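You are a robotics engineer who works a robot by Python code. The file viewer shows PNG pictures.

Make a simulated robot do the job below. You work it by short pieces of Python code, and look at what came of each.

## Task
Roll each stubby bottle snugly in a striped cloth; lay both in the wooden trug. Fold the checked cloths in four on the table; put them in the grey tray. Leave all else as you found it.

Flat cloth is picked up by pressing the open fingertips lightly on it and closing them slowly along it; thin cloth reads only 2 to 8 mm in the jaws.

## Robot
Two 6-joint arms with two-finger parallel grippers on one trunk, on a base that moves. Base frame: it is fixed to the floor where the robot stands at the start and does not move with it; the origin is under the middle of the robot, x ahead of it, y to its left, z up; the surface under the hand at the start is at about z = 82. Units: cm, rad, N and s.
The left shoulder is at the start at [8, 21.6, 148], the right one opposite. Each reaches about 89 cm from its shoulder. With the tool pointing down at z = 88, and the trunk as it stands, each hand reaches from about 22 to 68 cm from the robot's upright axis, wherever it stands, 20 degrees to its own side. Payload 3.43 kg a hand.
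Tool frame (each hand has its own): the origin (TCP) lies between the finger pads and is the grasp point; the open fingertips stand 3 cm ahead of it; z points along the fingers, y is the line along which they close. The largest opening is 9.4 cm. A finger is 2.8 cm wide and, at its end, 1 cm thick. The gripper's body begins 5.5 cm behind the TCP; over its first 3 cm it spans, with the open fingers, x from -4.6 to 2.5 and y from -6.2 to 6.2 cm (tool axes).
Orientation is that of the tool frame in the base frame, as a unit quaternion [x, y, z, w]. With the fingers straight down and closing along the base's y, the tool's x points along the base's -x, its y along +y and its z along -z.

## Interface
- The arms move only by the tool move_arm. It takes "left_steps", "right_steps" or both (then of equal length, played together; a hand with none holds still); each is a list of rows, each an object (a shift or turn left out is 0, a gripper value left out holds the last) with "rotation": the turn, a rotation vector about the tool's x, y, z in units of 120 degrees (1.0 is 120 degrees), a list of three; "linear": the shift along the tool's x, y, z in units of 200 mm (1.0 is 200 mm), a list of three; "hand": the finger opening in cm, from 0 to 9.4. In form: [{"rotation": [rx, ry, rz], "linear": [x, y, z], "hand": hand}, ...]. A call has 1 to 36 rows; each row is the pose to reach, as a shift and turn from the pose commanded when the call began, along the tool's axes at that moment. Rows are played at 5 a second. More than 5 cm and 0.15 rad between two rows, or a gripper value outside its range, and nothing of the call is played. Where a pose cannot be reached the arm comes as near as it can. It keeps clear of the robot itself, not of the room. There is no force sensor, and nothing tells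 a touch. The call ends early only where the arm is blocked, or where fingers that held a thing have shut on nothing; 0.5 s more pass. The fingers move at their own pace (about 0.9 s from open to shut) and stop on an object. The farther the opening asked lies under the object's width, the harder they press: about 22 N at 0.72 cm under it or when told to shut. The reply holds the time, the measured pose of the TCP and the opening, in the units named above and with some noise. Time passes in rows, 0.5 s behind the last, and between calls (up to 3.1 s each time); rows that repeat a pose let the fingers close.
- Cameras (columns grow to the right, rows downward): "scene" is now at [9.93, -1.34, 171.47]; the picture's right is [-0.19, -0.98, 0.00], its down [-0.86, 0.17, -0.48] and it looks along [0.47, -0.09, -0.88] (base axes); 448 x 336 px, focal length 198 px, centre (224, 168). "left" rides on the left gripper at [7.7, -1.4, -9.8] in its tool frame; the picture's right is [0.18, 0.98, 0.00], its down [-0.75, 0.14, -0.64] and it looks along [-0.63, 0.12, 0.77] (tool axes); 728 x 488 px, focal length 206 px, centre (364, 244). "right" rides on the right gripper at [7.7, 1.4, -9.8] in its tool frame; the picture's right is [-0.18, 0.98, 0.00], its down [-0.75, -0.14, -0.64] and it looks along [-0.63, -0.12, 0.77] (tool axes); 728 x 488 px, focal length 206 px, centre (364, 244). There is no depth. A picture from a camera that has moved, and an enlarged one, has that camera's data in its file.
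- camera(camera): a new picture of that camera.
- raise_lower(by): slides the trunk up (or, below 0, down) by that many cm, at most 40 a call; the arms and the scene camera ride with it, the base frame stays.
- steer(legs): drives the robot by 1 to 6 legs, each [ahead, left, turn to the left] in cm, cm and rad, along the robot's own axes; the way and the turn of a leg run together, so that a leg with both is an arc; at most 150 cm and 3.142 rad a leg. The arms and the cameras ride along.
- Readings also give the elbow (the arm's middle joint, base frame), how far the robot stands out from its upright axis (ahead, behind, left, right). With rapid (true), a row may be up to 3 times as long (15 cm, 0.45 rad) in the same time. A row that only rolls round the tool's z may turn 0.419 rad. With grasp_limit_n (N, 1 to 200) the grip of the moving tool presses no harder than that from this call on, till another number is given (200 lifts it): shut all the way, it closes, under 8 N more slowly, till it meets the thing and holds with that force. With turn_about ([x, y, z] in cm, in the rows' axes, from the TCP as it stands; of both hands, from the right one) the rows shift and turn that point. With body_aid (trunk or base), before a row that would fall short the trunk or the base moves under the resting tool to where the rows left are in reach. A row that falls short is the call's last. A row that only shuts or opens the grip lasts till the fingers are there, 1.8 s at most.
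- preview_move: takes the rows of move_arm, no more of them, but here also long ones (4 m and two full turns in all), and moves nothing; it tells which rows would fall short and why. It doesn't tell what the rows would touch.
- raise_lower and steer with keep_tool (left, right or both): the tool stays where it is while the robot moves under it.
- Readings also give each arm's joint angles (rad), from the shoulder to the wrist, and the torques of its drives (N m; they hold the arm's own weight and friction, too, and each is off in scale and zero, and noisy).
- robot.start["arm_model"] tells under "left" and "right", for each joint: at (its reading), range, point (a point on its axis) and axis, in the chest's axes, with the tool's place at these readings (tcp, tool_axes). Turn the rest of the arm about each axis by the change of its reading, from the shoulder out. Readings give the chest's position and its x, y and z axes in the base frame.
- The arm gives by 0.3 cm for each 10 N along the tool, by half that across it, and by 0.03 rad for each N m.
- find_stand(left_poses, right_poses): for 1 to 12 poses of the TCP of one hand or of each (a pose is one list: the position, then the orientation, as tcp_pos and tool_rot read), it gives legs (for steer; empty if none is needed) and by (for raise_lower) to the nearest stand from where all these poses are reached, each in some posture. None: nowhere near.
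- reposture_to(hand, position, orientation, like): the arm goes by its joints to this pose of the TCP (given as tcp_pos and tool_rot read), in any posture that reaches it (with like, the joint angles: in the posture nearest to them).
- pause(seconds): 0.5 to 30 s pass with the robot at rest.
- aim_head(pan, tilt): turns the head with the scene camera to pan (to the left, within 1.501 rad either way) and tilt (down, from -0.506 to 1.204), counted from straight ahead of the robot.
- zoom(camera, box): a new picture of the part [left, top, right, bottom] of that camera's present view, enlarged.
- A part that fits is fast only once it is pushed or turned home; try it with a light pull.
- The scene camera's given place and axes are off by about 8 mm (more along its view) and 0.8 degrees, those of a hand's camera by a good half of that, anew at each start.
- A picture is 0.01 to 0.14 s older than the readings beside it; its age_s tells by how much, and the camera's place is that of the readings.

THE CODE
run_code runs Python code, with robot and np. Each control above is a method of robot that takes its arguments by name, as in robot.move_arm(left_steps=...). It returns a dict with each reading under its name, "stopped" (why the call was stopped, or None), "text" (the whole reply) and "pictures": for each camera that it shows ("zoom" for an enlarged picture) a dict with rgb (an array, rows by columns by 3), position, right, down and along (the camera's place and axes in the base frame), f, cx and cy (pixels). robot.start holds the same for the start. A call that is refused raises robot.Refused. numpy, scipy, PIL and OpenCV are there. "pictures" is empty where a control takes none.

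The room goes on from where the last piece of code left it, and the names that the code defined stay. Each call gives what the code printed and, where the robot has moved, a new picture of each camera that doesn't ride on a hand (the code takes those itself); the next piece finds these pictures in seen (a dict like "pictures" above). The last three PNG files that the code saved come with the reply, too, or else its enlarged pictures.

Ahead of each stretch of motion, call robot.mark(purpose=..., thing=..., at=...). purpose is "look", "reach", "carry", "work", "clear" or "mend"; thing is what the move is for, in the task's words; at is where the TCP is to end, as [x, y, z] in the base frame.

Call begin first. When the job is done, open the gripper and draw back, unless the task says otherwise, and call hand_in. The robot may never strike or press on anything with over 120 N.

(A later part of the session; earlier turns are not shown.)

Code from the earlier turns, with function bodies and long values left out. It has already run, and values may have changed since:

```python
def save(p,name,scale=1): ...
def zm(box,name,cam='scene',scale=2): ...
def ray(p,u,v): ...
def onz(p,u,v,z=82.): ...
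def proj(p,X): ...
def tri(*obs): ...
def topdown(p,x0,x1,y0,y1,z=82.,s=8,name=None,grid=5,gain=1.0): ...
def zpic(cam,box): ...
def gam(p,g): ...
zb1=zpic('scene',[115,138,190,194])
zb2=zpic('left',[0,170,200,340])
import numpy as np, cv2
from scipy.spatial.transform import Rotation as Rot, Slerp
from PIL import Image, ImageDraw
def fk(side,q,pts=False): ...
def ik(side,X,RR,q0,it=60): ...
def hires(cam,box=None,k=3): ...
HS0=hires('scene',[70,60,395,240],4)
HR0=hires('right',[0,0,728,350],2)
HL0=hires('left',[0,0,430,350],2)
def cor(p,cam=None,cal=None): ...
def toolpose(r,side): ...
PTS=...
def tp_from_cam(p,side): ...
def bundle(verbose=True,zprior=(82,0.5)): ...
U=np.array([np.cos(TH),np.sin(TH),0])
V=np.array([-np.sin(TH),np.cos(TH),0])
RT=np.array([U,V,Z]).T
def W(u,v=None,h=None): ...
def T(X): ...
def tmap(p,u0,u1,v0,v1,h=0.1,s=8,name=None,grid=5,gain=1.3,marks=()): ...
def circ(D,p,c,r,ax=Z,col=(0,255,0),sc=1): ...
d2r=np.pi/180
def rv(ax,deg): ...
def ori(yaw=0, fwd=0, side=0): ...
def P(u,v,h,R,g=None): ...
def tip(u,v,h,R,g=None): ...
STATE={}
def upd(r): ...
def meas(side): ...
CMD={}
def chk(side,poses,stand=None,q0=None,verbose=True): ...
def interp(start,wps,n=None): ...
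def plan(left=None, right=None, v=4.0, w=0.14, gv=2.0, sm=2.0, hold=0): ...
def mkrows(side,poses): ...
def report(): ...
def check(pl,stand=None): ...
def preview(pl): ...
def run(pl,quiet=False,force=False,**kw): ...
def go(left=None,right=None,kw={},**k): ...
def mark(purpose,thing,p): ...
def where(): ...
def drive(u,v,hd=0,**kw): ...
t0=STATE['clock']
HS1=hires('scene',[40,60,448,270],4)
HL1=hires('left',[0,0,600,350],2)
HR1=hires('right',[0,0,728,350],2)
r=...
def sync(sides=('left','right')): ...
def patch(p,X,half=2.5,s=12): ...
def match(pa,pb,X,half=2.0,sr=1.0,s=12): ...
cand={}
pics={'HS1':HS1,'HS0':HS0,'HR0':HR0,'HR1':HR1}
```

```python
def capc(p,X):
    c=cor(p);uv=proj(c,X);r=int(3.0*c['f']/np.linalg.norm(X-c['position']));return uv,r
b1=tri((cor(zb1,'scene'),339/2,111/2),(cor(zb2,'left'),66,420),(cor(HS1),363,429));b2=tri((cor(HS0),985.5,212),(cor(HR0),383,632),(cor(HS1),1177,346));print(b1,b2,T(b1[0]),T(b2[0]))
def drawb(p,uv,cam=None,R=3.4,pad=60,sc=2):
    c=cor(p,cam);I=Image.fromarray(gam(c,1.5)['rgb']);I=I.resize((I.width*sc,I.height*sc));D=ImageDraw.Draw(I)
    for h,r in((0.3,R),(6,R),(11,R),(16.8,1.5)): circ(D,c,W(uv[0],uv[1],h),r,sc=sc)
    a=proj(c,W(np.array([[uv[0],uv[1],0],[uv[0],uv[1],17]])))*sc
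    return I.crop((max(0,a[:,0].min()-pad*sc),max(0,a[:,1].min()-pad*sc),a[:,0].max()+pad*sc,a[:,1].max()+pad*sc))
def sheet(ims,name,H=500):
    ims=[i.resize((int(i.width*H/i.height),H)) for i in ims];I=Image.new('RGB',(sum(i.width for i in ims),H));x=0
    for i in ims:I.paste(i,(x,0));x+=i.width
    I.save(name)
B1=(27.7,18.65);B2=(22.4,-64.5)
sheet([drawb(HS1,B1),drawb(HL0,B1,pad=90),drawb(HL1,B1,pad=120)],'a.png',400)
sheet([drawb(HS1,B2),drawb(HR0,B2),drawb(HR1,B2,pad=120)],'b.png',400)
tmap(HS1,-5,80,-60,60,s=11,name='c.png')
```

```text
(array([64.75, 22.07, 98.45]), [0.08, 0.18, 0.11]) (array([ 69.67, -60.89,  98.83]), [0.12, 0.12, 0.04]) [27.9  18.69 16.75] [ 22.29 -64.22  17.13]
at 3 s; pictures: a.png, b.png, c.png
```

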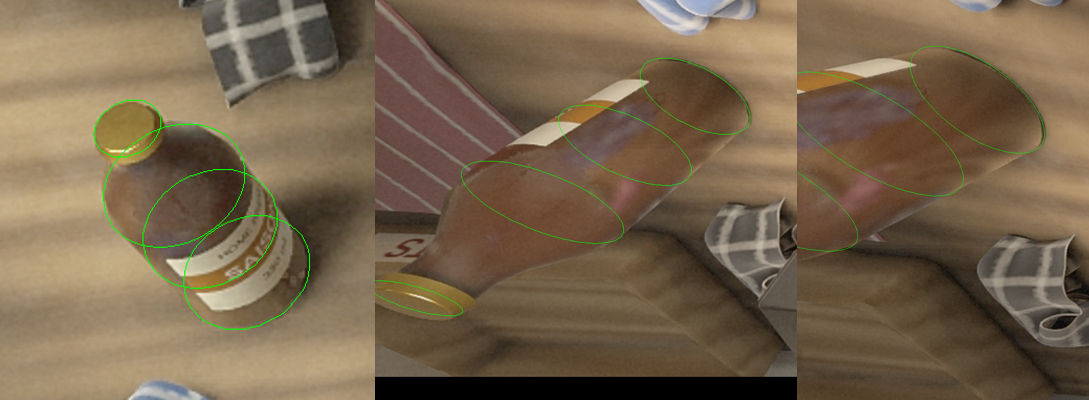

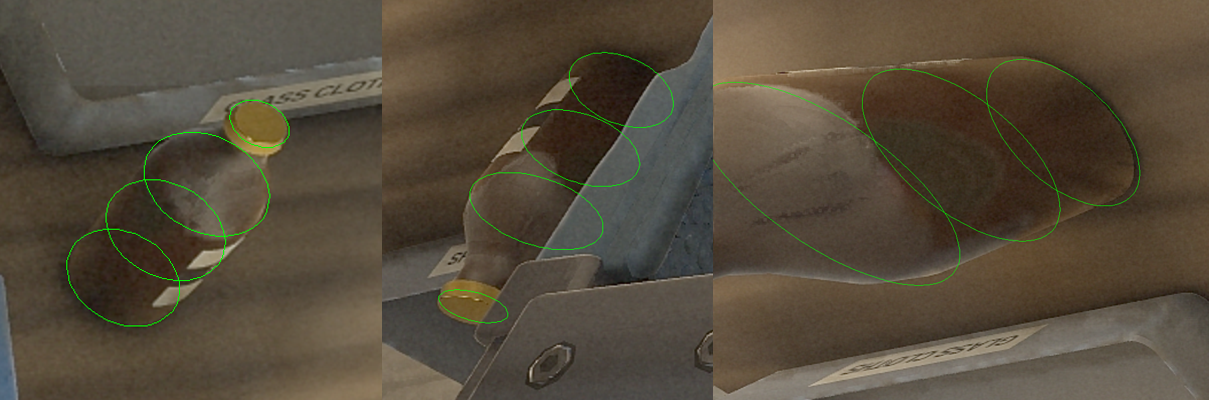

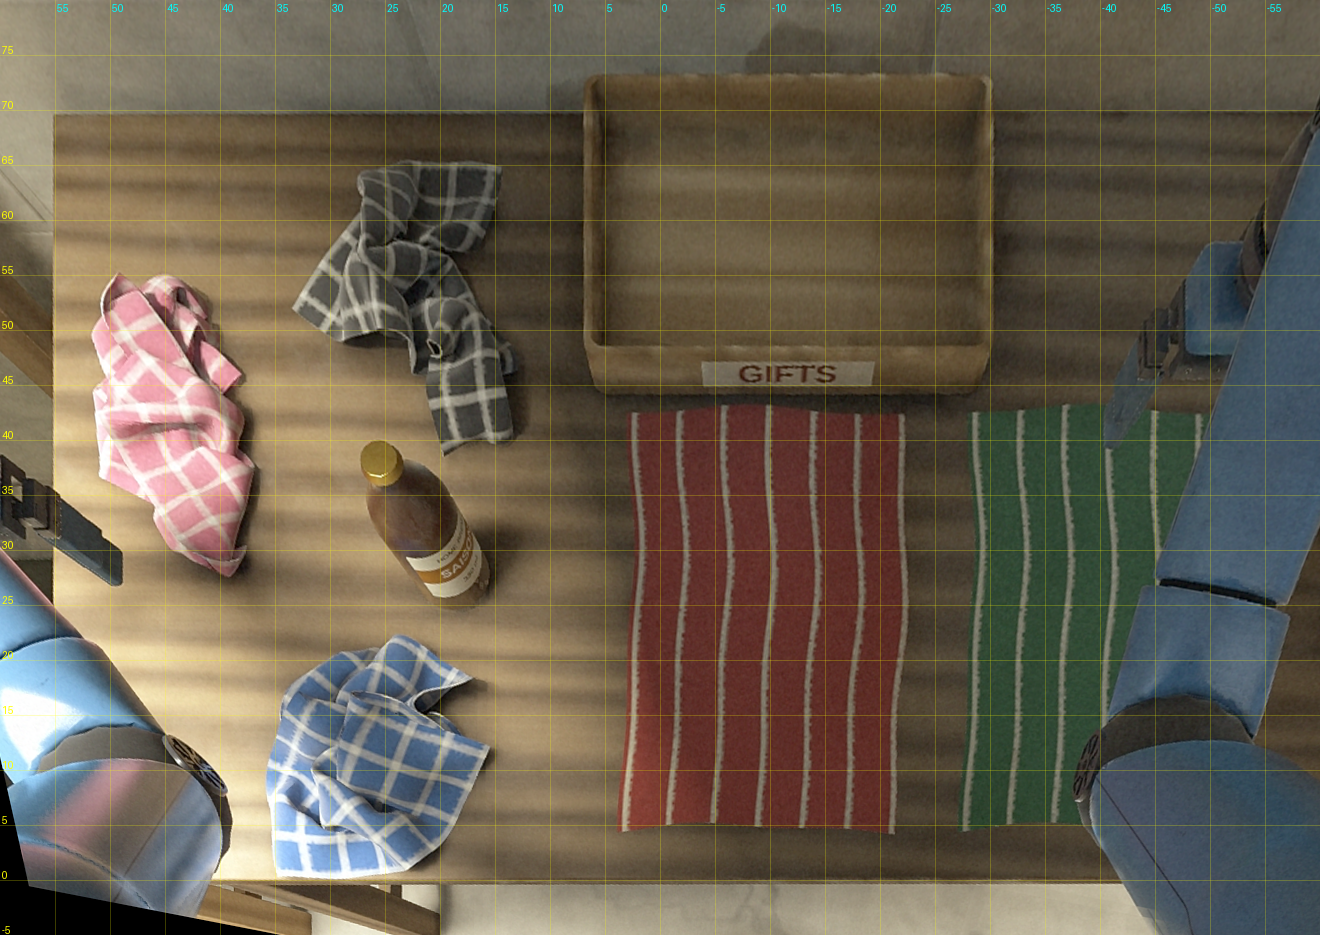

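```python
Rg=rv([0,0,1],15)@ori(90,0,-60);Rp=ori(90,0,30)
gp=np.array([27.75,18.65,7.0]);G=gp-1.3*Rg[:,2]
pl=plan(left=[(G-9*Rg[:,2]+[0,0,.5],Rg,9.4),(G,Rg,9.4)],v=[4,2.6])
preview(pl)
mark('reach','stubby bottle',G)
run(pl)
def grip(left=None,right=None,**kw):
    pl={s:[(CMD[s][0],CMD[s][1],g)] for s,g in(('left',left),('right',right)) if g is not None}
    return run(pl,**kw)
def pic(cam,name=None,g=1.3,sc=1):
    p=robot.camera(camera=cam)['pictures'][cam];p['cam']=cam
    if name: save(gam(p,g),name,sc)
    return p
p=pic('left');drawb(p,(27.75,18.65),pad=250,sc=1).save('a.png')
```

```text
every row is in reach
left 21 rows; max err 0.01 min margin 0.00 min elbow h 30 max dq 0.13 q end [ 0.51  0.36  0.95  1.   -1.64  1.22]
clock 8.4
left tcp [27.43 19.82  7.58] d [-0.03  0.08 -0.07] drot [ 0.1 -0.  -0. ] grip 9.38 tq [-1.77, 12.82, -0.43, 6.31, 1.1, -0.5, -0.03]
right tcp [ 29.6  -39.73  20.16] d [ 0.03  0.02 -0.06] drot [ 0.   0.1 -0. ] grip 9.38 tq [-0.02, 18.04, 1.87, 6.85, -0.03, -0.15, -0.08]
at 8 s; pictures: scene, a.png
```

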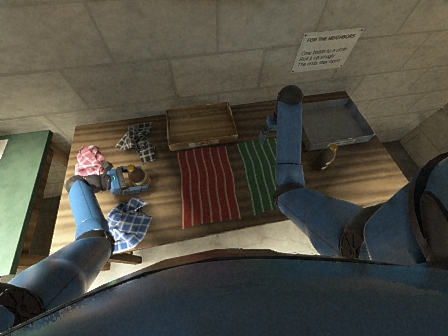

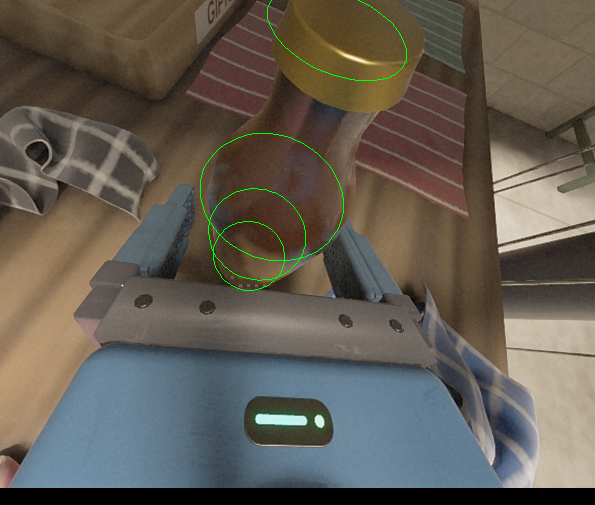

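```python
p=pic('left','a.png',sc=1.5);LP2=p
grip(left=0)
p=pic('left','b.png')
```

```text
left 1 rows; max err 0.00 min margin 0.36 min elbow h 30 max dq 0.00 q end [ 0.51  0.36  0.95  1.   -1.64  1.22]
clock 9.7
left tcp [27.4  19.83  7.59] d [-0.06  0.09 -0.06] drot [ 0.2 -0.2 -0. ] grip 6.94 tq [-2.37, 14.23, -0.49, 6.9, 1.57, -0.44, -0.02]
right tcp [ 29.6  -39.72  20.16] d [ 0.03  0.03 -0.06] drot [ 0.   0.1 -0. ] grip 9.38 tq [-0.02, 18.22, 1.98, 6.88, -0.02, -0.19, -0.07]
at 10 s; pictures: scene, a.png, b.png
```

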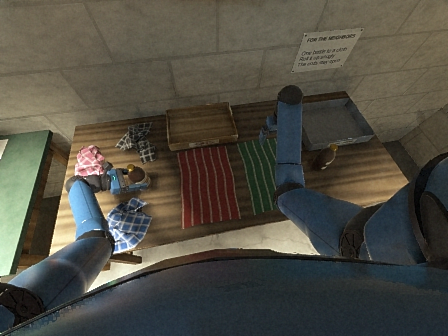

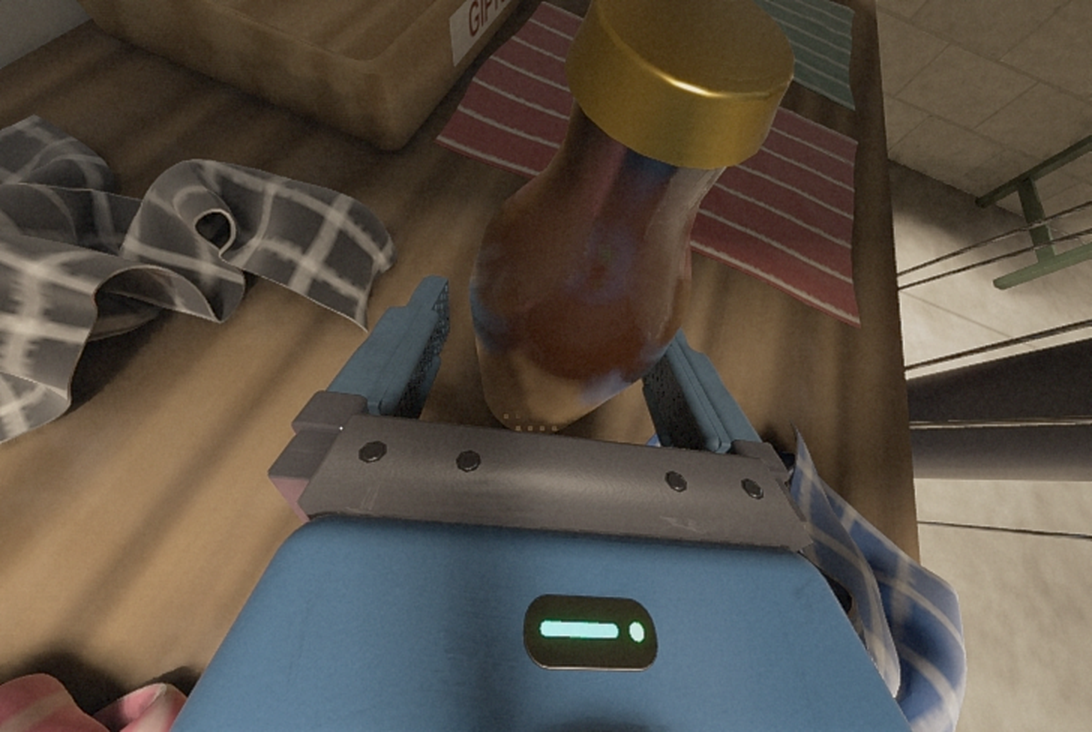

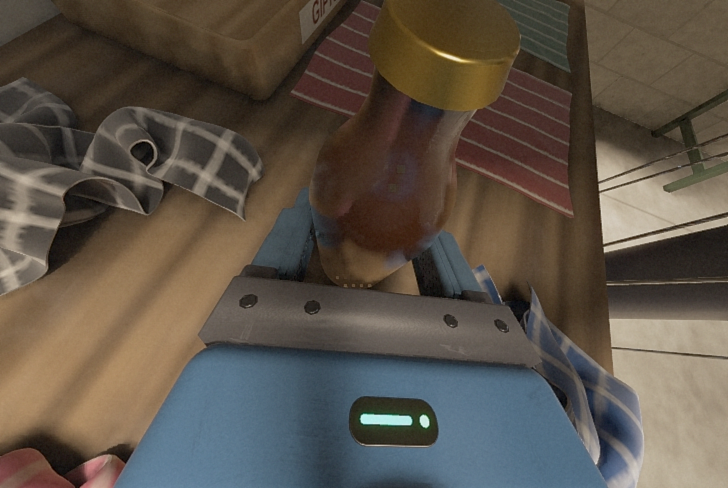

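```python
bp=np.array([22.8,-8.4,3.85]);Gp=bp-1.3*Rp[:,2]
Rm=Slerp([0,1],Rot.from_matrix([Rg,Rp]))([0.08,0.9]).as_matrix()
pl=plan(left=[(G+[0,-.5,3.5],Rm[0],0),(Gp+[0.3,2,4.5],Rm[1],0),(Gp+[0,0,1.2],Rp,0),(Gp,Rp,0)],v=[2.5,4,2.2,0.8])
mark('carry','stubby bottle onto the red striped cloth',Gp)
run(pl)
p=pic('left','a.png');p=hires('scene',[150,130,280,240],4);save(gam(p,1.3),'b.png',2)
```

```text
left 16 rows; max err 0.01 min margin 0.20 min elbow h 27 max dq 0.19 q end [-0.7   0.56  0.78 -0.39 -1.69  2.3 ]
clock 13.5
left tcp [22.78 -8.89  4.81] d [-0.02  0.16 -0.17] drot [ 0.1  0.1 -0.3] grip 6.94 tq [-2.66, 18.0, -0.5, 7.41, -0.92, -0.72, 0.14]
right tcp [ 29.6  -39.78  20.08] d [ 0.04 -0.03 -0.14] drot [ 0.   0.1 -0. ] grip 9.38 tq [-0.04, 18.26, 1.96, 6.76, -0.04, -0.17, -0.07]
at 13 s; pictures: scene, a.png, b.png
```

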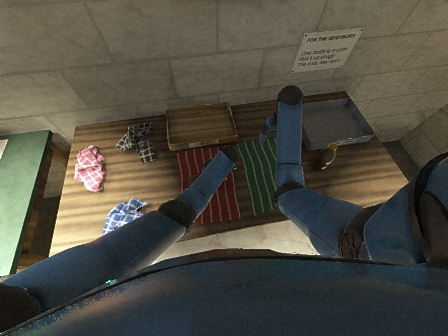

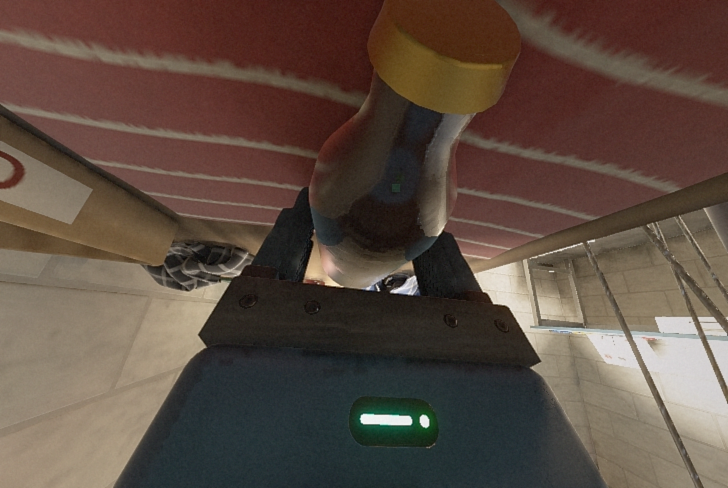

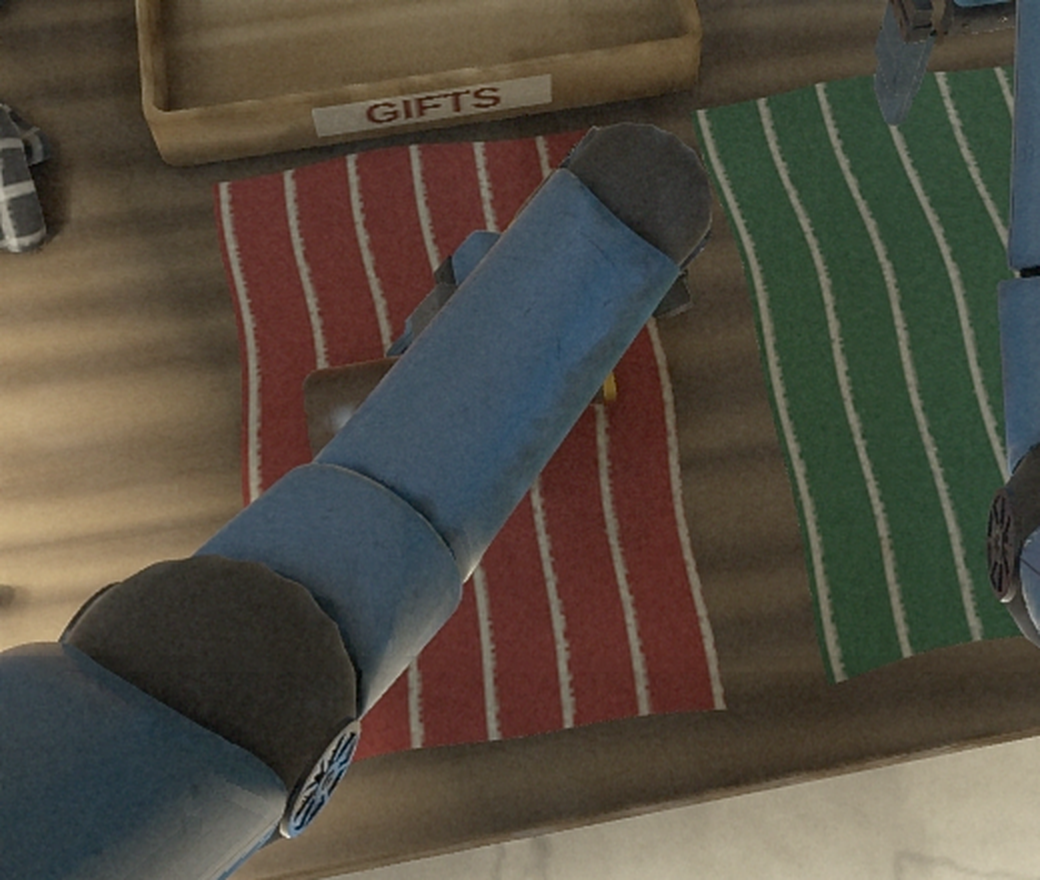

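```python
mark('clear','stubby bottle',Gp)
x=Gp+[0,0,-.08]
run({'left':[(x,Rp,g) for g in(6.4,6.8,7.2,7.8,8.6,9.4)]})
p=pic('left','a.png');p=hires('scene',[150,130,280,240],4);save(gam(p,1.3),'b.png',2)
```

```text
left 6 rows; max err 0.00 min margin 0.32 min elbow h 34 max dq 0.01 q end [-0.7   0.56  0.78 -0.39 -1.69  2.3 ]
clock 14.8
left tcp [22.69 -8.96  4.82] d [-0.11  0.09 -0.08] drot [-0.   0.  -0.2] grip 9.38 tq [-1.89, 15.28, -0.85, 6.53, -0.38, -0.5, 0.09]
right tcp [ 29.56 -39.78  20.09] d [-0.   -0.03 -0.13] drot [ 0.   0.1 -0. ] grip 9.38 tq [-0.06, 18.22, 1.93, 6.81, -0.05, -0.2, -0.05]
at 15 s; pictures: scene, a.png, b.png
```

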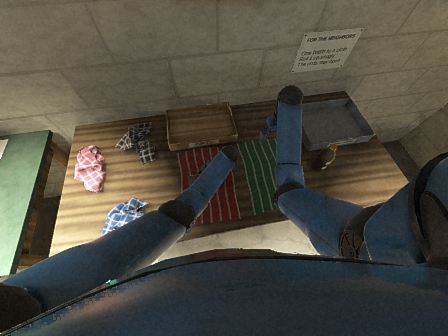

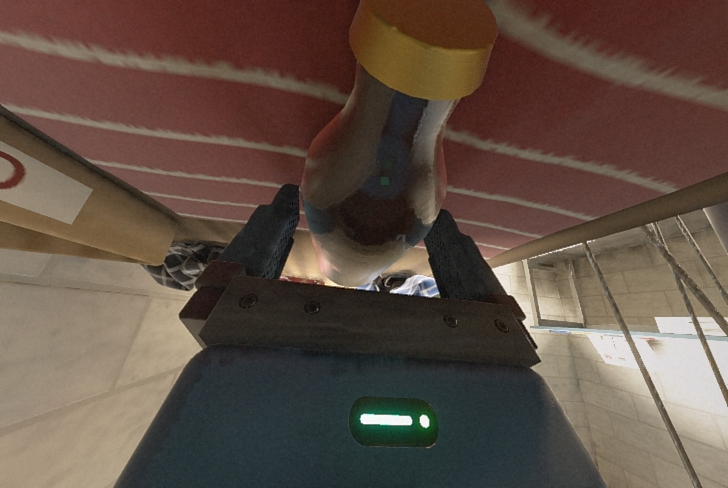

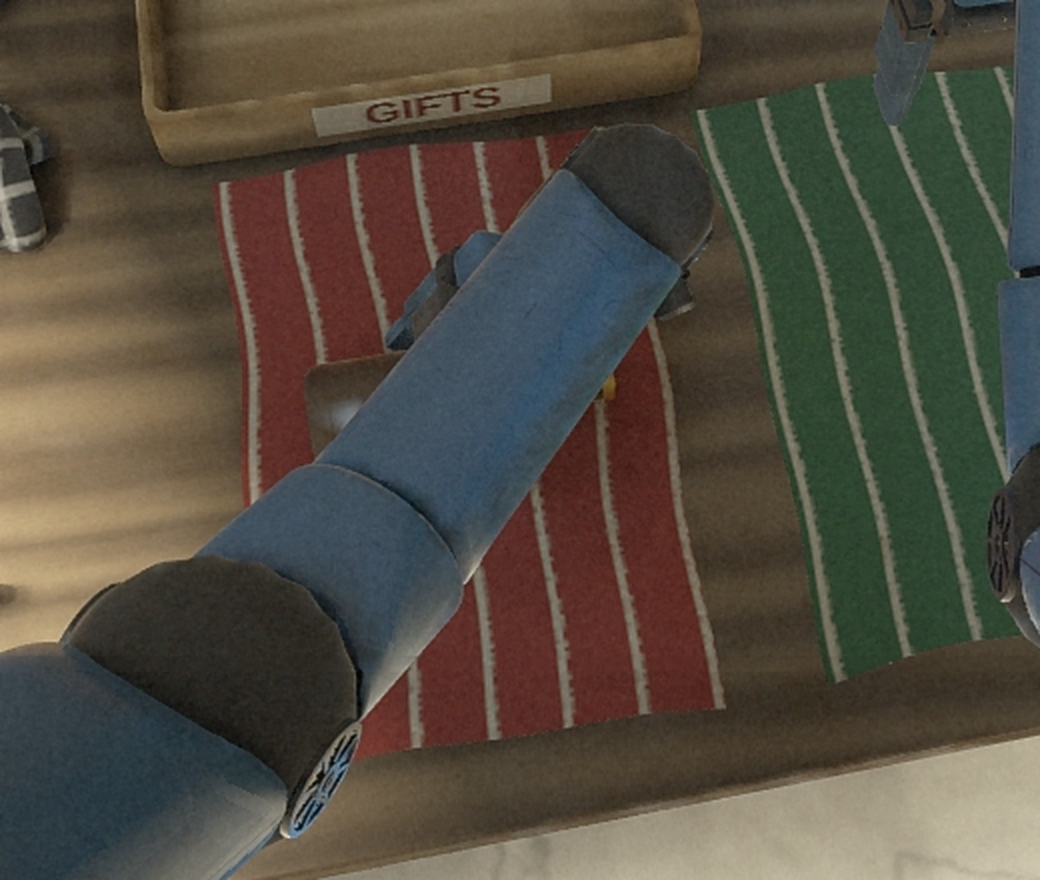

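```python
p=pic('left','a.png');print(robot.camera(camera='left')['text'])
for yl,yr in((90,-90),(-90,90),(90,90)):
    print(yl,yr)
    chk('left',[P(14,-3,14,ori(yl)),P(7,-1,3,ori(yl)),P(18,-1,14,ori(yl)),P(30,-1,10,ori(yl))])
    chk('right',[P(20,-30,14,ori(yr/2)),P(7,-18,3,ori(yr)),P(18,-18,14,ori(yr)),P(30,-18,10,ori(yr))])
```

```text
taken
90 -90
  [14. -3. 14.] [-0.51  0.03  1.91  0.   -1.95  2.08] err 0.00 mg 0.06 elbow [-13.  12.  26.]
  [ 7. -1.  3.] [-0.57 -0.19  1.79  0.   -1.61  2.14] err 0.00 mg 0.40 elbow [-20.  16.  26.]
  [18. -1. 14.] [-0.42  0.11  1.83  0.   -1.93  1.99] err 0.00 mg 0.07 elbow [-10.  12.  27.]
  [30. -1. 10.] [-0.32  0.41  1.28  0.   -1.69  1.89] err 0.00 mg 0.32 elbow [-0.  9. 31.]
  [ 20. -30.  14.] [ 0.04  0.07  1.87 -0.   -1.94  0.75] err 0.00 mg 0.07 elbow [-11. -29.  26.]
  [  7. -18.   3.] [-0.41 -0.25  1.85 -0.   -1.6   1.98] err 0.00 mg 0.41 elbow [-22. -31.  26.]
  [ 18. -18.  14.] [-0.29  0.06  1.88 -0.   -1.94  1.86] err 0.00 mg 0.06 elbow [-12. -27.  26.]
  [ 30. -18.  10.] [-0.22  0.36  1.34 -0.   -1.71  1.79] err 0.00 mg 0.30 elbow [ -1. -25.  30.]
-90 90
  [14. -3. 14.] [-0.51  0.03  1.91  0.   -1.95 -1.06] err 0.00 mg 0.06 elbow [-13.  12.  26.]
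  [ 7. -1.  3.] [-0.57 -0.19  1.79  0.   -1.61 -1.  ] err 0.00 mg 0.40 elbow [-20.  16.  26.]
  [18. -1. 14.] [-0.42  0.11  1.83  0.   -1.93 -1.15] err 0.00 mg 0.07 elbow [-10.  12.  27.]
  [30. -1. 10.] [-0.32  0.41  1.28  0.   -1.68 -1.25] err 0.00 mg 0.32 elbow [-0.  9. 31.]
  [ 20. -30.  14.] [ 0.04  0.07  1.87 -0.   -1.94 -0.82] err 0.00 mg 0.07 elbow [-11. -29.  26.]
  [  7. -18.   3.] [-0.41 -0.25  1.85 -0.   -1.6  -1.16] err 0.01 mg 0.41 elbow [-22. -31.  26.]
  [ 18. -18.  14.] [-0.29  0.06  1.88 -0.   -1.94 -1.28] err 0.00 mg 0.06 elbow [-12. -27.  26.]
  [ 30. -18.  10.] [-0.22  0.36  1.34 -0.   -1.71 -1.35] err 0.00 mg 0.30 elbow [ -1. -25.  30.]
90 90
  [14. -3. 14.] [-0.51  0.03  1.91  0.   -1.95  2.08] err 0.00 mg 0.06 elbow [-13.  12.  26.]
  [ 7. -1.  3.] [-0.57 -0.19  1.79  0.   -1.61  2.14] err 0.00 mg 0.40 elbow [-20.  16.  26.]
  [18. -1. 14.] [-0.42  0.11  1.83  0.   -1.93  1.99] err 0.00 mg 0.07 elbow [-10.  12.  27.]
  [30. -1. 10.] [-0.32  0.41  1.28  0.   -1.69  1.89] err 0.00 mg 0.32 elbow [-0.  9. 31.]
  [ 20. -30.  14.] [ 0.04  0.07  1.87 -0.   -1.94 -0.82] err 0.00 mg 0.07 elbow [-11. -29.  26.]
  [  7. -18.   3.] [-0.41 -0.25  1.85 -0.   -1.6  -1.16] err 0.01 mg 0.41 elbow [-22. -31.  26.]
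  [ 18. -18.  14.] [-0.29  0.06  1.88 -0.   -1.94 -1.28] err 0.00 mg 0.06 elbow [-12. -27.  26.]
  [ 30. -18.  10.] [-0.22  0.36  1.34 -0.   -1.71 -1.35] err 0.00 mg 0.30 elbow [ -1. -25.  30.]
at 15 s; pictures: a.png
```

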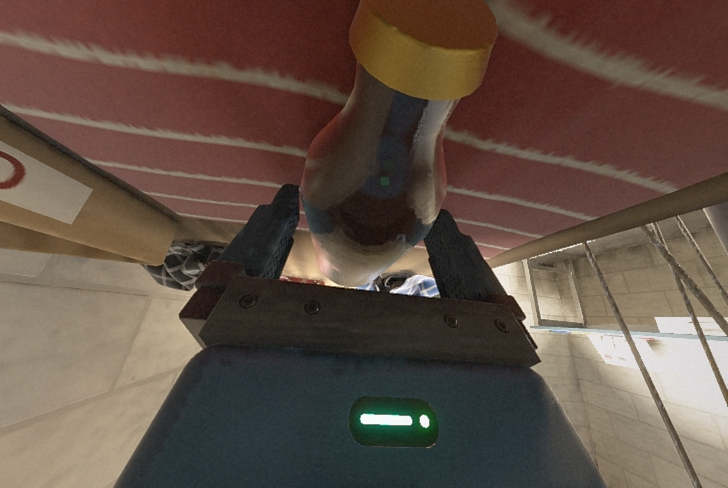

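```python
R90=ori(90)
g0=3.6;uL=4.85+0.6+g0/2;uR=4.65+0.6+g0/2;vL,vR=-0.1,-18.0
L=[(Gp-6*Rp[:,2]+[0,1,1],ori(90,0,24),9.4),P(17,-5,13,ori(90,0,8),8),tip(uL+1.5,vL,5.5,R90,g0),tip(uL,vL,1.0,R90,g0),tip(uL,vL,-0.1,R90,g0)]
Rr_=[P(25,-38,17.5,ori(22),8),P(18,-32,14,ori(52),6),tip(uR+1.5,vR-2,5.5,ori(84),g0),tip(uR,vR,1.0,R90,g0),tip(uR,vR,-0.1,R90,g0)]
mark('reach','near hem of the red striped cloth',L[-1][0])
pl=plan(L,Rr_,v=[3,4,4,2.2,0.6]);preview(pl);run(pl)
pic('left','a.png');pic('right','b.png');p=hires('scene',[150,130,280,240],4);save(gam(p,1.3),'c.png',2)
```

```text
every row is in reach
left 17 rows; max err 0.01 min margin 0.06 min elbow h 26 max dq 0.17 q end [-0.54 -0.19  1.8   0.   -1.6   2.11]
right 17 rows; max err 0.04 min margin 0.00 min elbow h 26 max dq 0.13 q end [-0.41 -0.25  1.85 -0.   -1.59 -1.16]
clock 19.1
left tcp [ 7.2  -0.05  3.42] d [-0.05  0.05  0.52] drot [-0.2  0.  -0.3] grip 3.5 tq [-2.49, 0.96, -0.83, 3.7, 0.11, 0.39, 0.09]
right tcp [  7.03 -17.98   3.36] d [-0.02  0.02  0.46] drot [0.1 0.1 0.1] grip 3.57 tq [0.02, -1.1, 1.9, 2.33, 0.14, -0.17, -0.04]
at 19 s; pictures: scene, a.png, b.png, c.png
```

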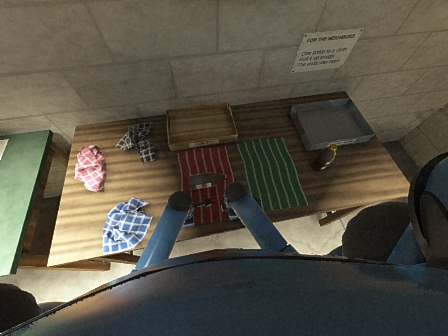

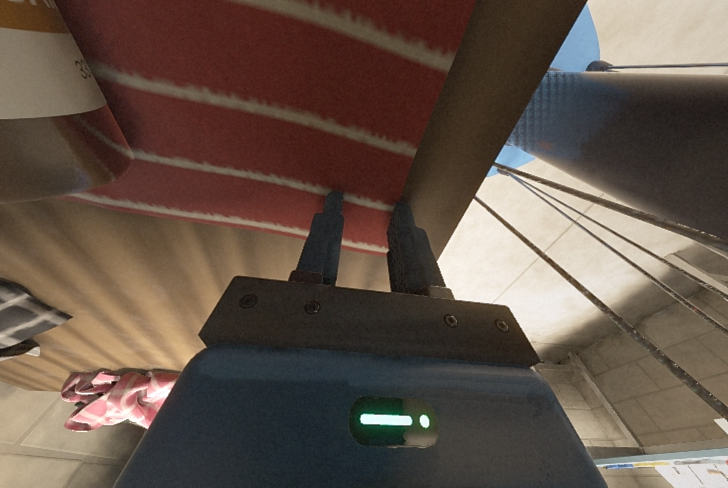

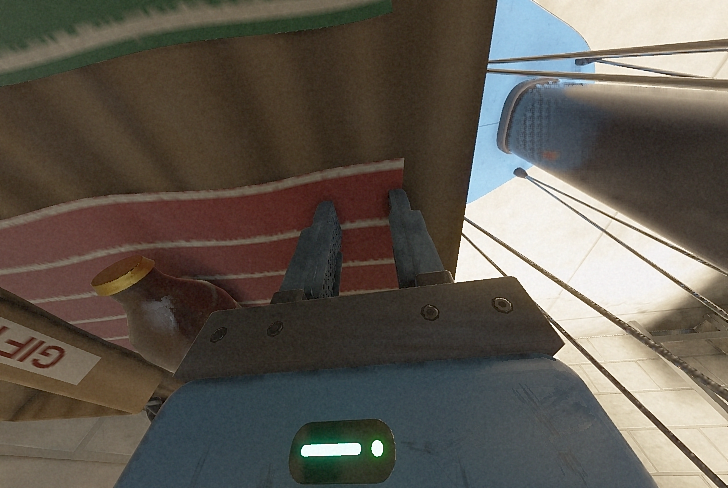

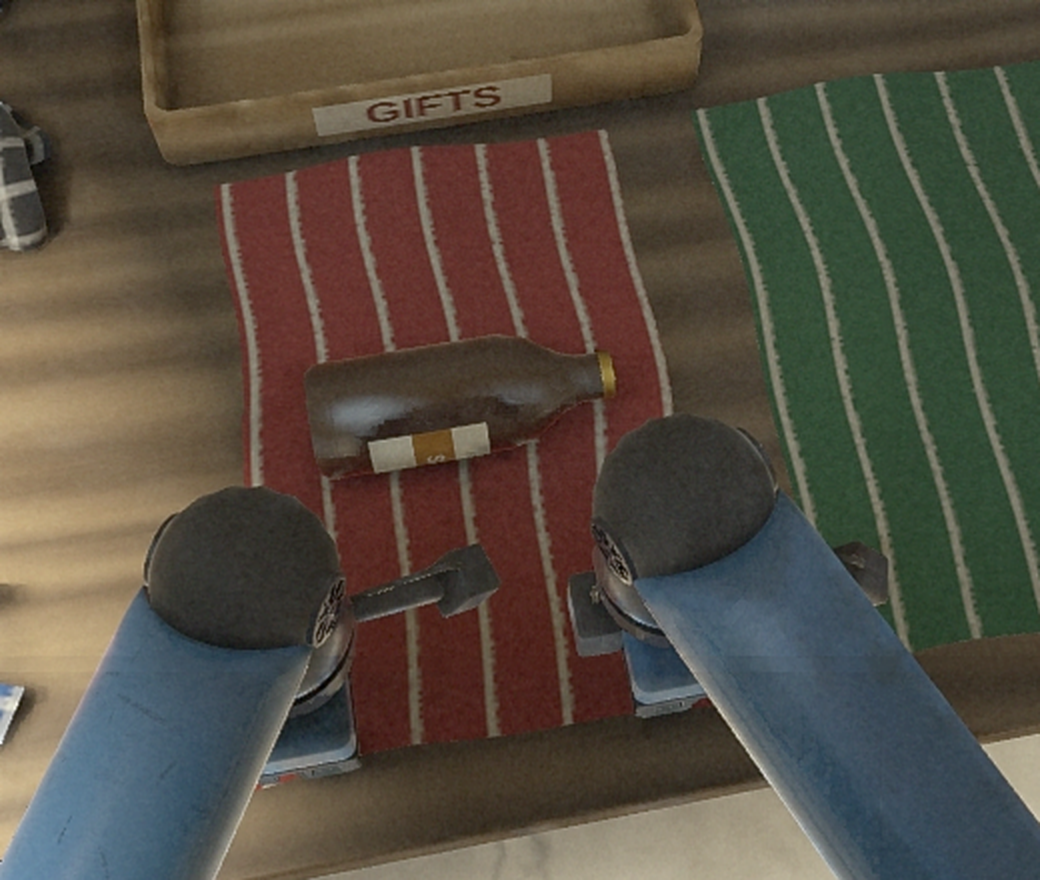

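```python
def pinch_rows(side,h,shift,g_from,step=0.5,tail=3):
    X,R,_=CMD[side];n=int(np.ceil(g_from/step-1e-6));gs=list(np.linspace(g_from,0,n+1)[1:])+[0]*tail;out=[]
    for i,g in enumerate(gs):
        f=np.clip(i/n,0,1);x=X+np.array(shift,float)*f;x[2]=h
        out.append((x,R,float(g)))
    return out
mark('work','near hem of the red striped cloth',CMD['left'][0]+[1.7,0,.3])
run({'left':pinch_rows('left',3.27,[1.7,0,0],3.6,.52),'right':pinch_rows('right',3.22,[1.7,0,0],3.6,.52)})
def zh(cam,name,box=[230,120,500,300],g=1.6):
    p=zpic(cam,box);p['cam']=cam;save(gam(p,g),name);return p
zh('left','a.png');zh('right','b.png')
```

```text
left 10 rows; max err 0.00 min margin 0.39 min elbow h 26 max dq 0.01 q end [-0.51 -0.15  1.77  0.   -1.62  2.08]
right 10 rows; max err 0.00 min margin 0.40 min elbow h 26 max dq 0.01 q end [-0.38 -0.21  1.81  0.   -1.61 -1.19]
clock 21.2
left tcp [ 8.77 -0.05  3.43] d [-0.18  0.05  0.16] drot [ 0.1 -0.1  0.1] grip 0.2 tq [-1.26, 4.21, -0.37, 5.42, -0.21, 0.16, 0.0]
right tcp [  8.56 -17.98   3.37] d [-0.19  0.02  0.15] drot [0.2 0.2 0.1] grip 0.78 tq [0.27, 3.87, 1.86, 5.01, -0.23, 0.13, -0.06]
at 21 s; pictures: scene, a.png, b.png
```

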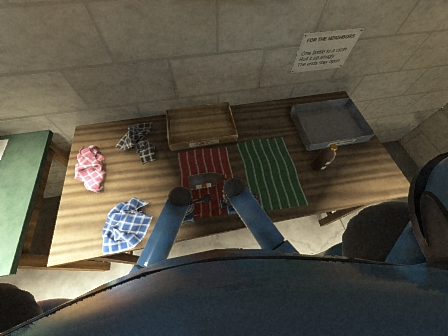

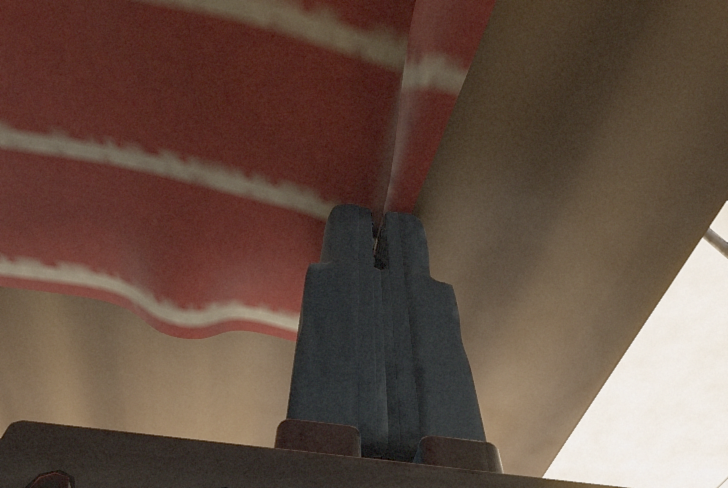

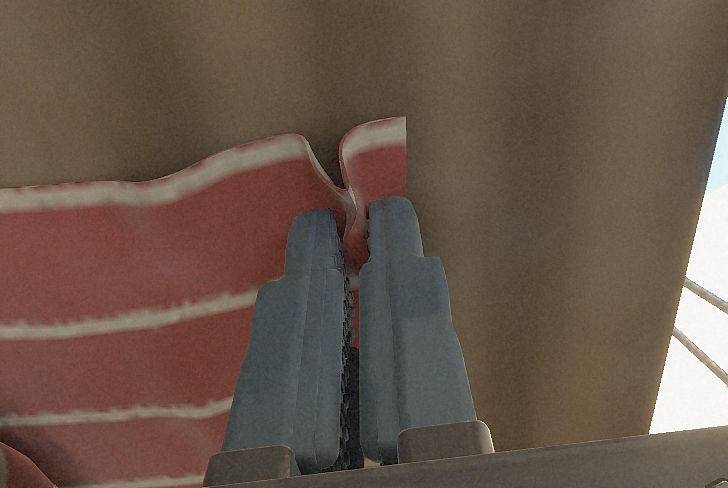

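```python
def flap_path(v,u0,uc,yaw=90):
    # u0: pinch, uc: bottle centre
    Lf=uc-u0;R=3.65;out=[]
    for ph,sl,f in((12,.3,0),(45,.9,4),(90,1.0,2),(135,.3,-8)):
        a=ph*d2r;rem=Lf-R*a-sl
        out.append(tip(uc-R*np.sin(a)-rem*np.cos(a),v,3.85-R*np.cos(a)+rem*np.sin(a)+(.2 if ph<20 else 0),ori(yaw,f),0))
    out.append(tip(uc+(Lf-np.pi*R)+1.2,v,8.6,ori(yaw,-16),0))
    out.append(tip(uc+(Lf-np.pi*R)+2.6,v,7.4,ori(yaw,-20),0))
    return out
L=flap_path(vL,8.9,23.1);Rr_=flap_path(vR,8.7,23.1)
pl=plan(L,Rr_,v=[2,2.8,2.8,2.2,1.4,0.9]);check(pl)
mark('work','red striped cloth over the stubby bottle',L[-1][0])
run(pl)
pic('left','a.png',1.6);pic('right','b.png',1.6);p=hires('scene',[150,130,280,240],4);save(gam(p,1.3),'c.png',2)
```

```text
left 16 rows; max err 0.00 min margin 0.06 min elbow h 26 max dq 0.14 q end [-0.27  0.63  0.87  0.09 -1.84  1.85]
right 16 rows; max err 0.01 min margin 0.04 min elbow h 26 max dq 0.14 q end [-0.19  0.6   0.93  0.07 -1.87 -1.37]
left 16 rows; max err 0.00 min margin 0.06 min elbow h 26 max dq 0.14 q end [-0.27  0.63  0.87  0.09 -1.84  1.85]
right 16 rows; max err 0.01 min margin 0.04 min elbow h 26 max dq 0.14 q end [-0.19  0.6   0.93  0.07 -1.87 -1.37]
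clock 25.4
left tcp [29.36 -0.02 10.15] d [-0.1   0.08 -0.07] drot [ 0.2 -0.2  0. ] grip 0.2 tq [-2.14, 16.12, -0.45, 7.48, 0.11, -0.58, -0.03]
right tcp [ 29.58 -18.02  10.1 ] d [-0.08 -0.02 -0.12] drot [-0.  -0.1  0.1] grip 0.68 tq [-0.22, 20.88, 1.85, 6.8, 0.03, -0.48, 0.0]
at 25 s; pictures: scene, a.png, b.png, c.png
```

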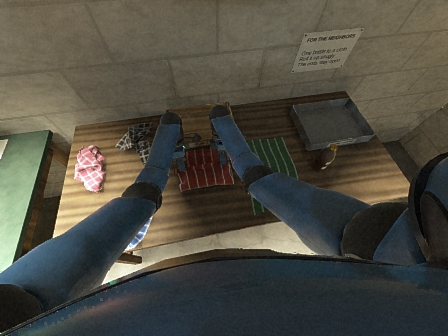

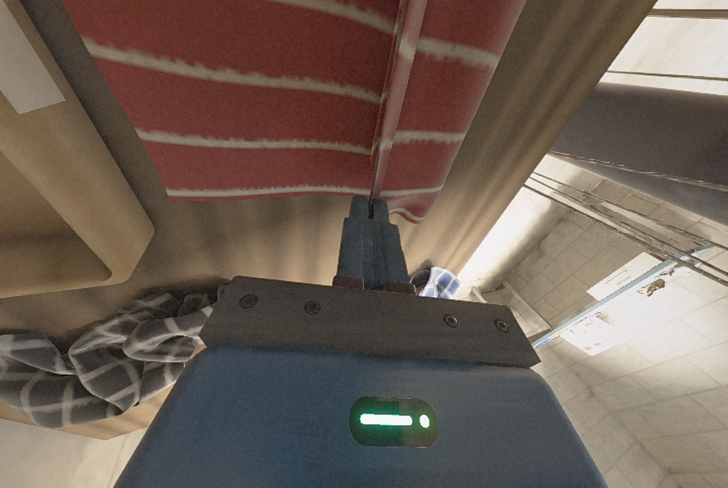

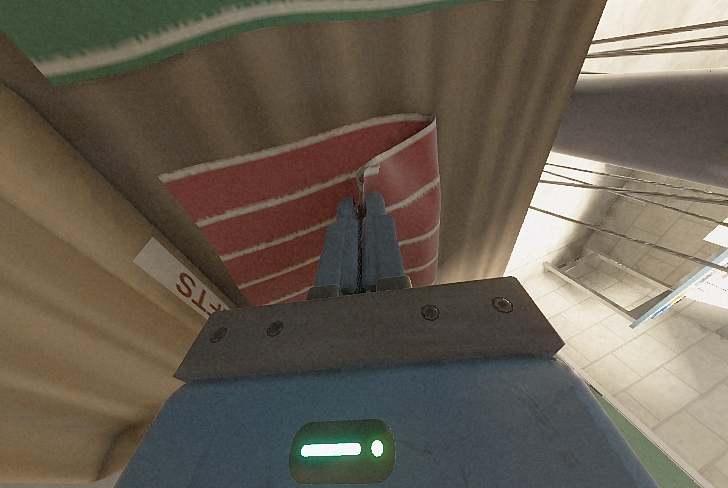

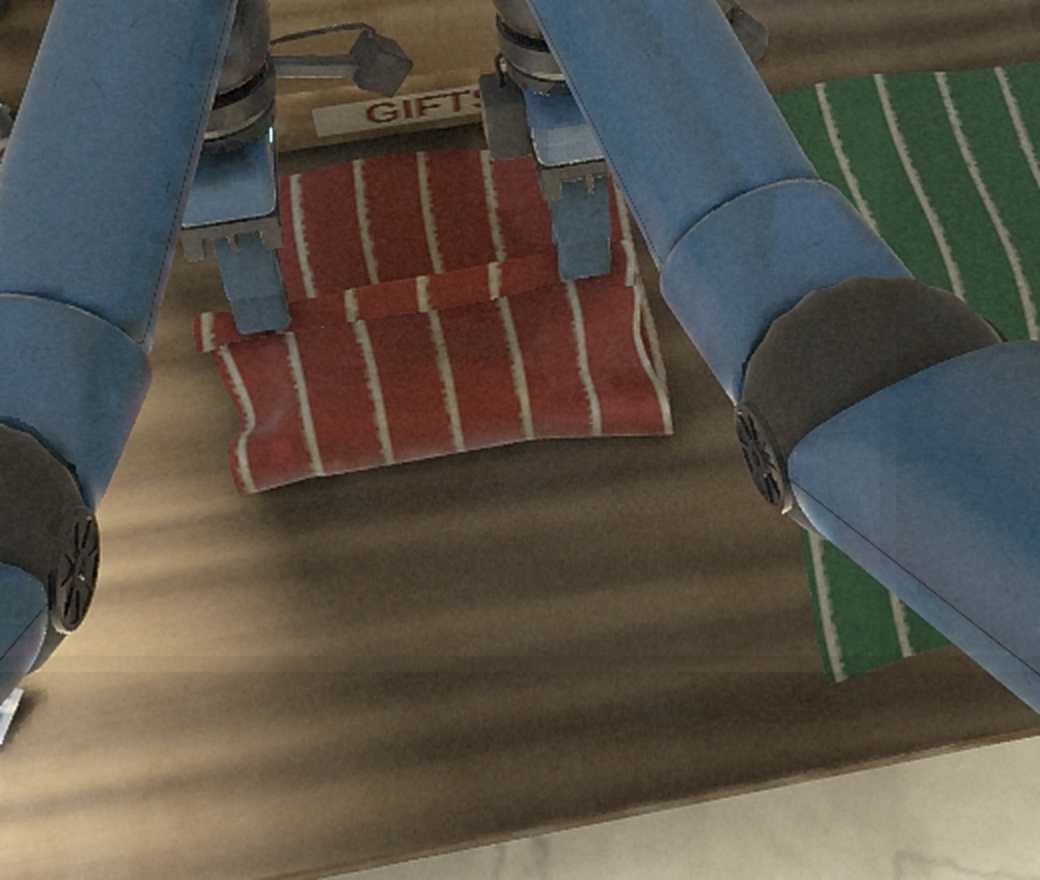

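```python
Rf=ori(90,-20)
L=[tip(29.6,vL,7.2,Rf,2.2),tip(31,vL,8.2,Rf,4.5),P(29,-2.5,14.5,ori(90,0),8),P(21,-6,14.5,ori(90,22),9.4)]
Rr_=[tip(29.8,vR,7.2,Rf,2.2),tip(31.2,vR,8.2,Rf,4.5),P(29,-24,14.5,ori(75,0),8),P(22,-40,16,ori(40,8),9.4)]
pl=plan(L,Rr_,v=[1,1.6,3,4],gv=[.9,1.4,2,2]);
mark('clear','red striped cloth',L[-1][0])
run(pl)
pic('left','a.png',1.6);pic('right','b.png',1.6);p=hires('scene',[150,130,280,240],4);save(gam(p,1.3),'c.png',2)
```

```text
left 14 rows; max err 0.01 min margin 0.16 min elbow h 26 max dq 0.22 q end [-0.59  0.05  1.86 -0.21 -1.59  2.13]
right 14 rows; max err 0.01 min margin 0.11 min elbow h 27 max dq 0.24 q end [ 0.31  0.11  1.88  0.04 -1.86 -0.99]
clock 28.7
left tcp [20.95 -5.93 14.41] d [-0.05  0.07 -0.09] drot [-0.   0.2  0.2] grip 9.38 tq [-2.04, 8.92, -0.39, 7.46, -0.13, 0.14, -0.05]
right tcp [ 21.96 -39.98  15.96] d [-0.04  0.02 -0.04] drot [-0. -0.  0.] grip 9.38 tq [-0.27, 12.55, 1.97, 6.63, -0.1, -0.1, -0.08]
at 29 s; pictures: scene, a.png, b.png, c.png
```

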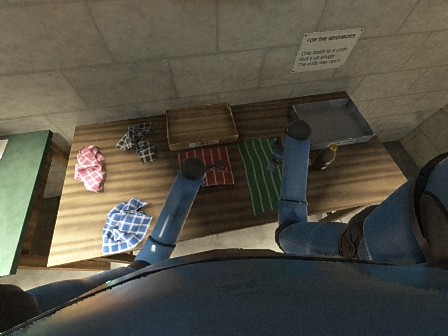

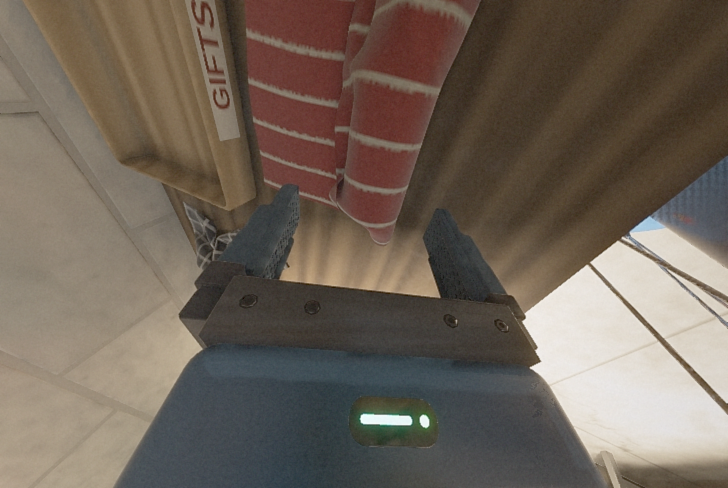

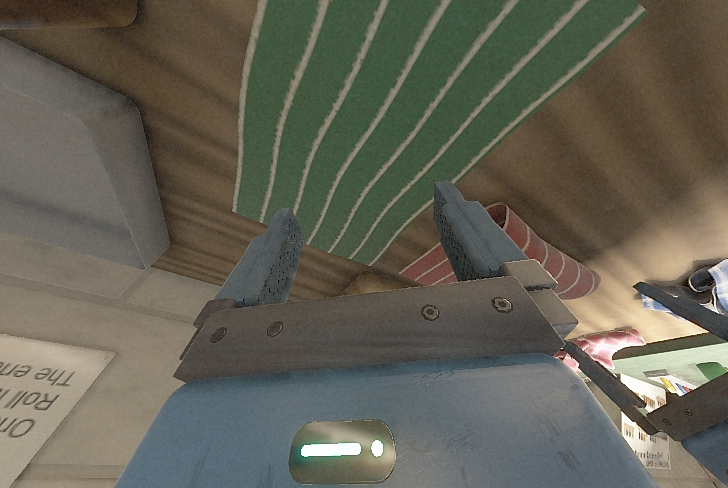

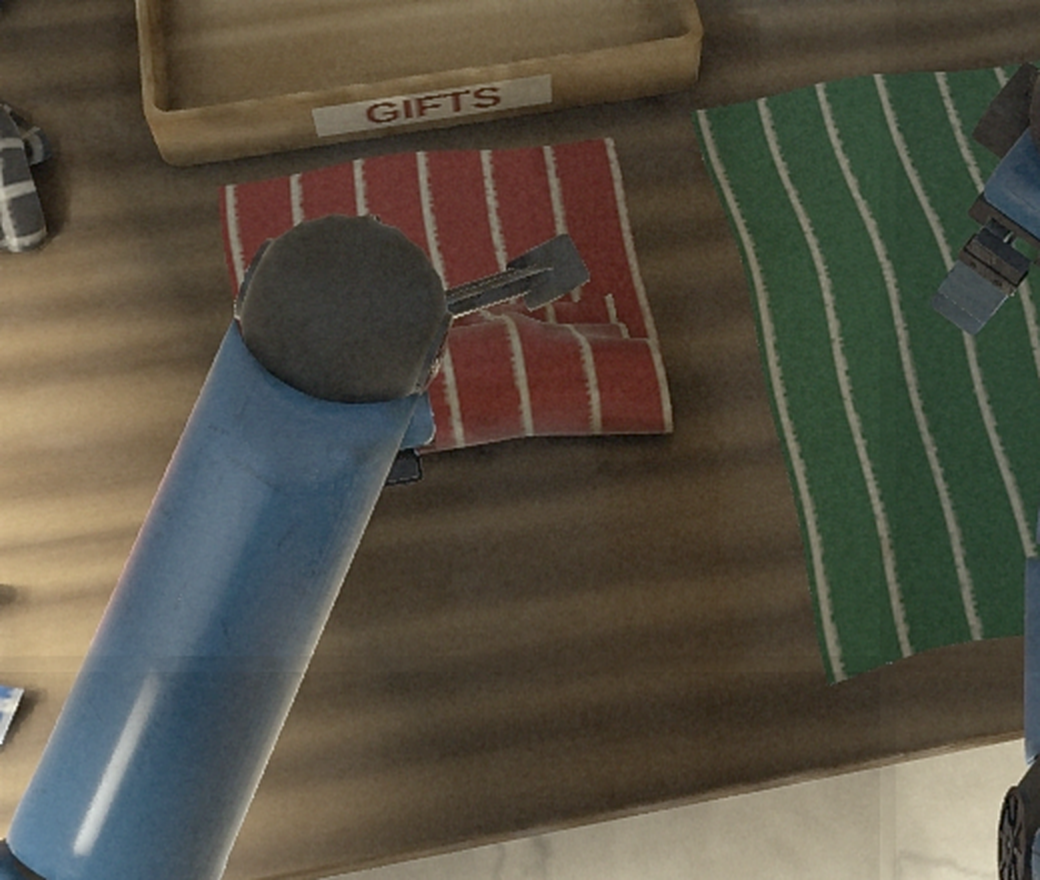

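```python
pL=hires('left',[230,0,500,260],3);save(gam(pL,1.7),'a.png')
pR=hires('right',[380,170,640,330],4);save(gam(pR,1.7),'b.png')
pS=hires('scene',[170,140,245,200],6)
def plane_u(p,px,py,v):
    o,d=ray(cor(p),px,py);o=T(o);d=RT.T@d;return o+d*(v-o[1])/d[1]
def overlay(p,curves,name=None,g=1.6,sc=1):
    c=cor(p);I=Image.fromarray(gam(c,g)['rgb']);I=I.resize((int(I.width*sc),int(I.height*sc)),Image.LANCZOS);D=ImageDraw.Draw(I)
    for cv_ in curves:
        X=W(np.array(cv_,float).reshape(-1,3));uv=proj(c,X)*sc
        if len(uv)==1: x,y=uv[0];D.ellipse([x-4,y-4,x+4,y+4],outline=(0,255,0),width=2)
        else: D.line([tuple(x) for x in uv],fill=(0,255,0))
    if name:I.save(name)
    return I
def ring(u,v,h,r): 
    t=np.linspace(0,2*np.pi,50);return np.stack([u+r*np.cos(t),v+0*t,h+r*np.sin(t)],1)
cs=[ring(24.5,v,3.85,3.7) for v in(-1.4,-5.5,-9.6,-13)]
overlay(pL,cs,'a.png');overlay(pS,cs,'c.png',sc=2)
```

```text
at 29 s; pictures: b.png, a.png, c.png
```

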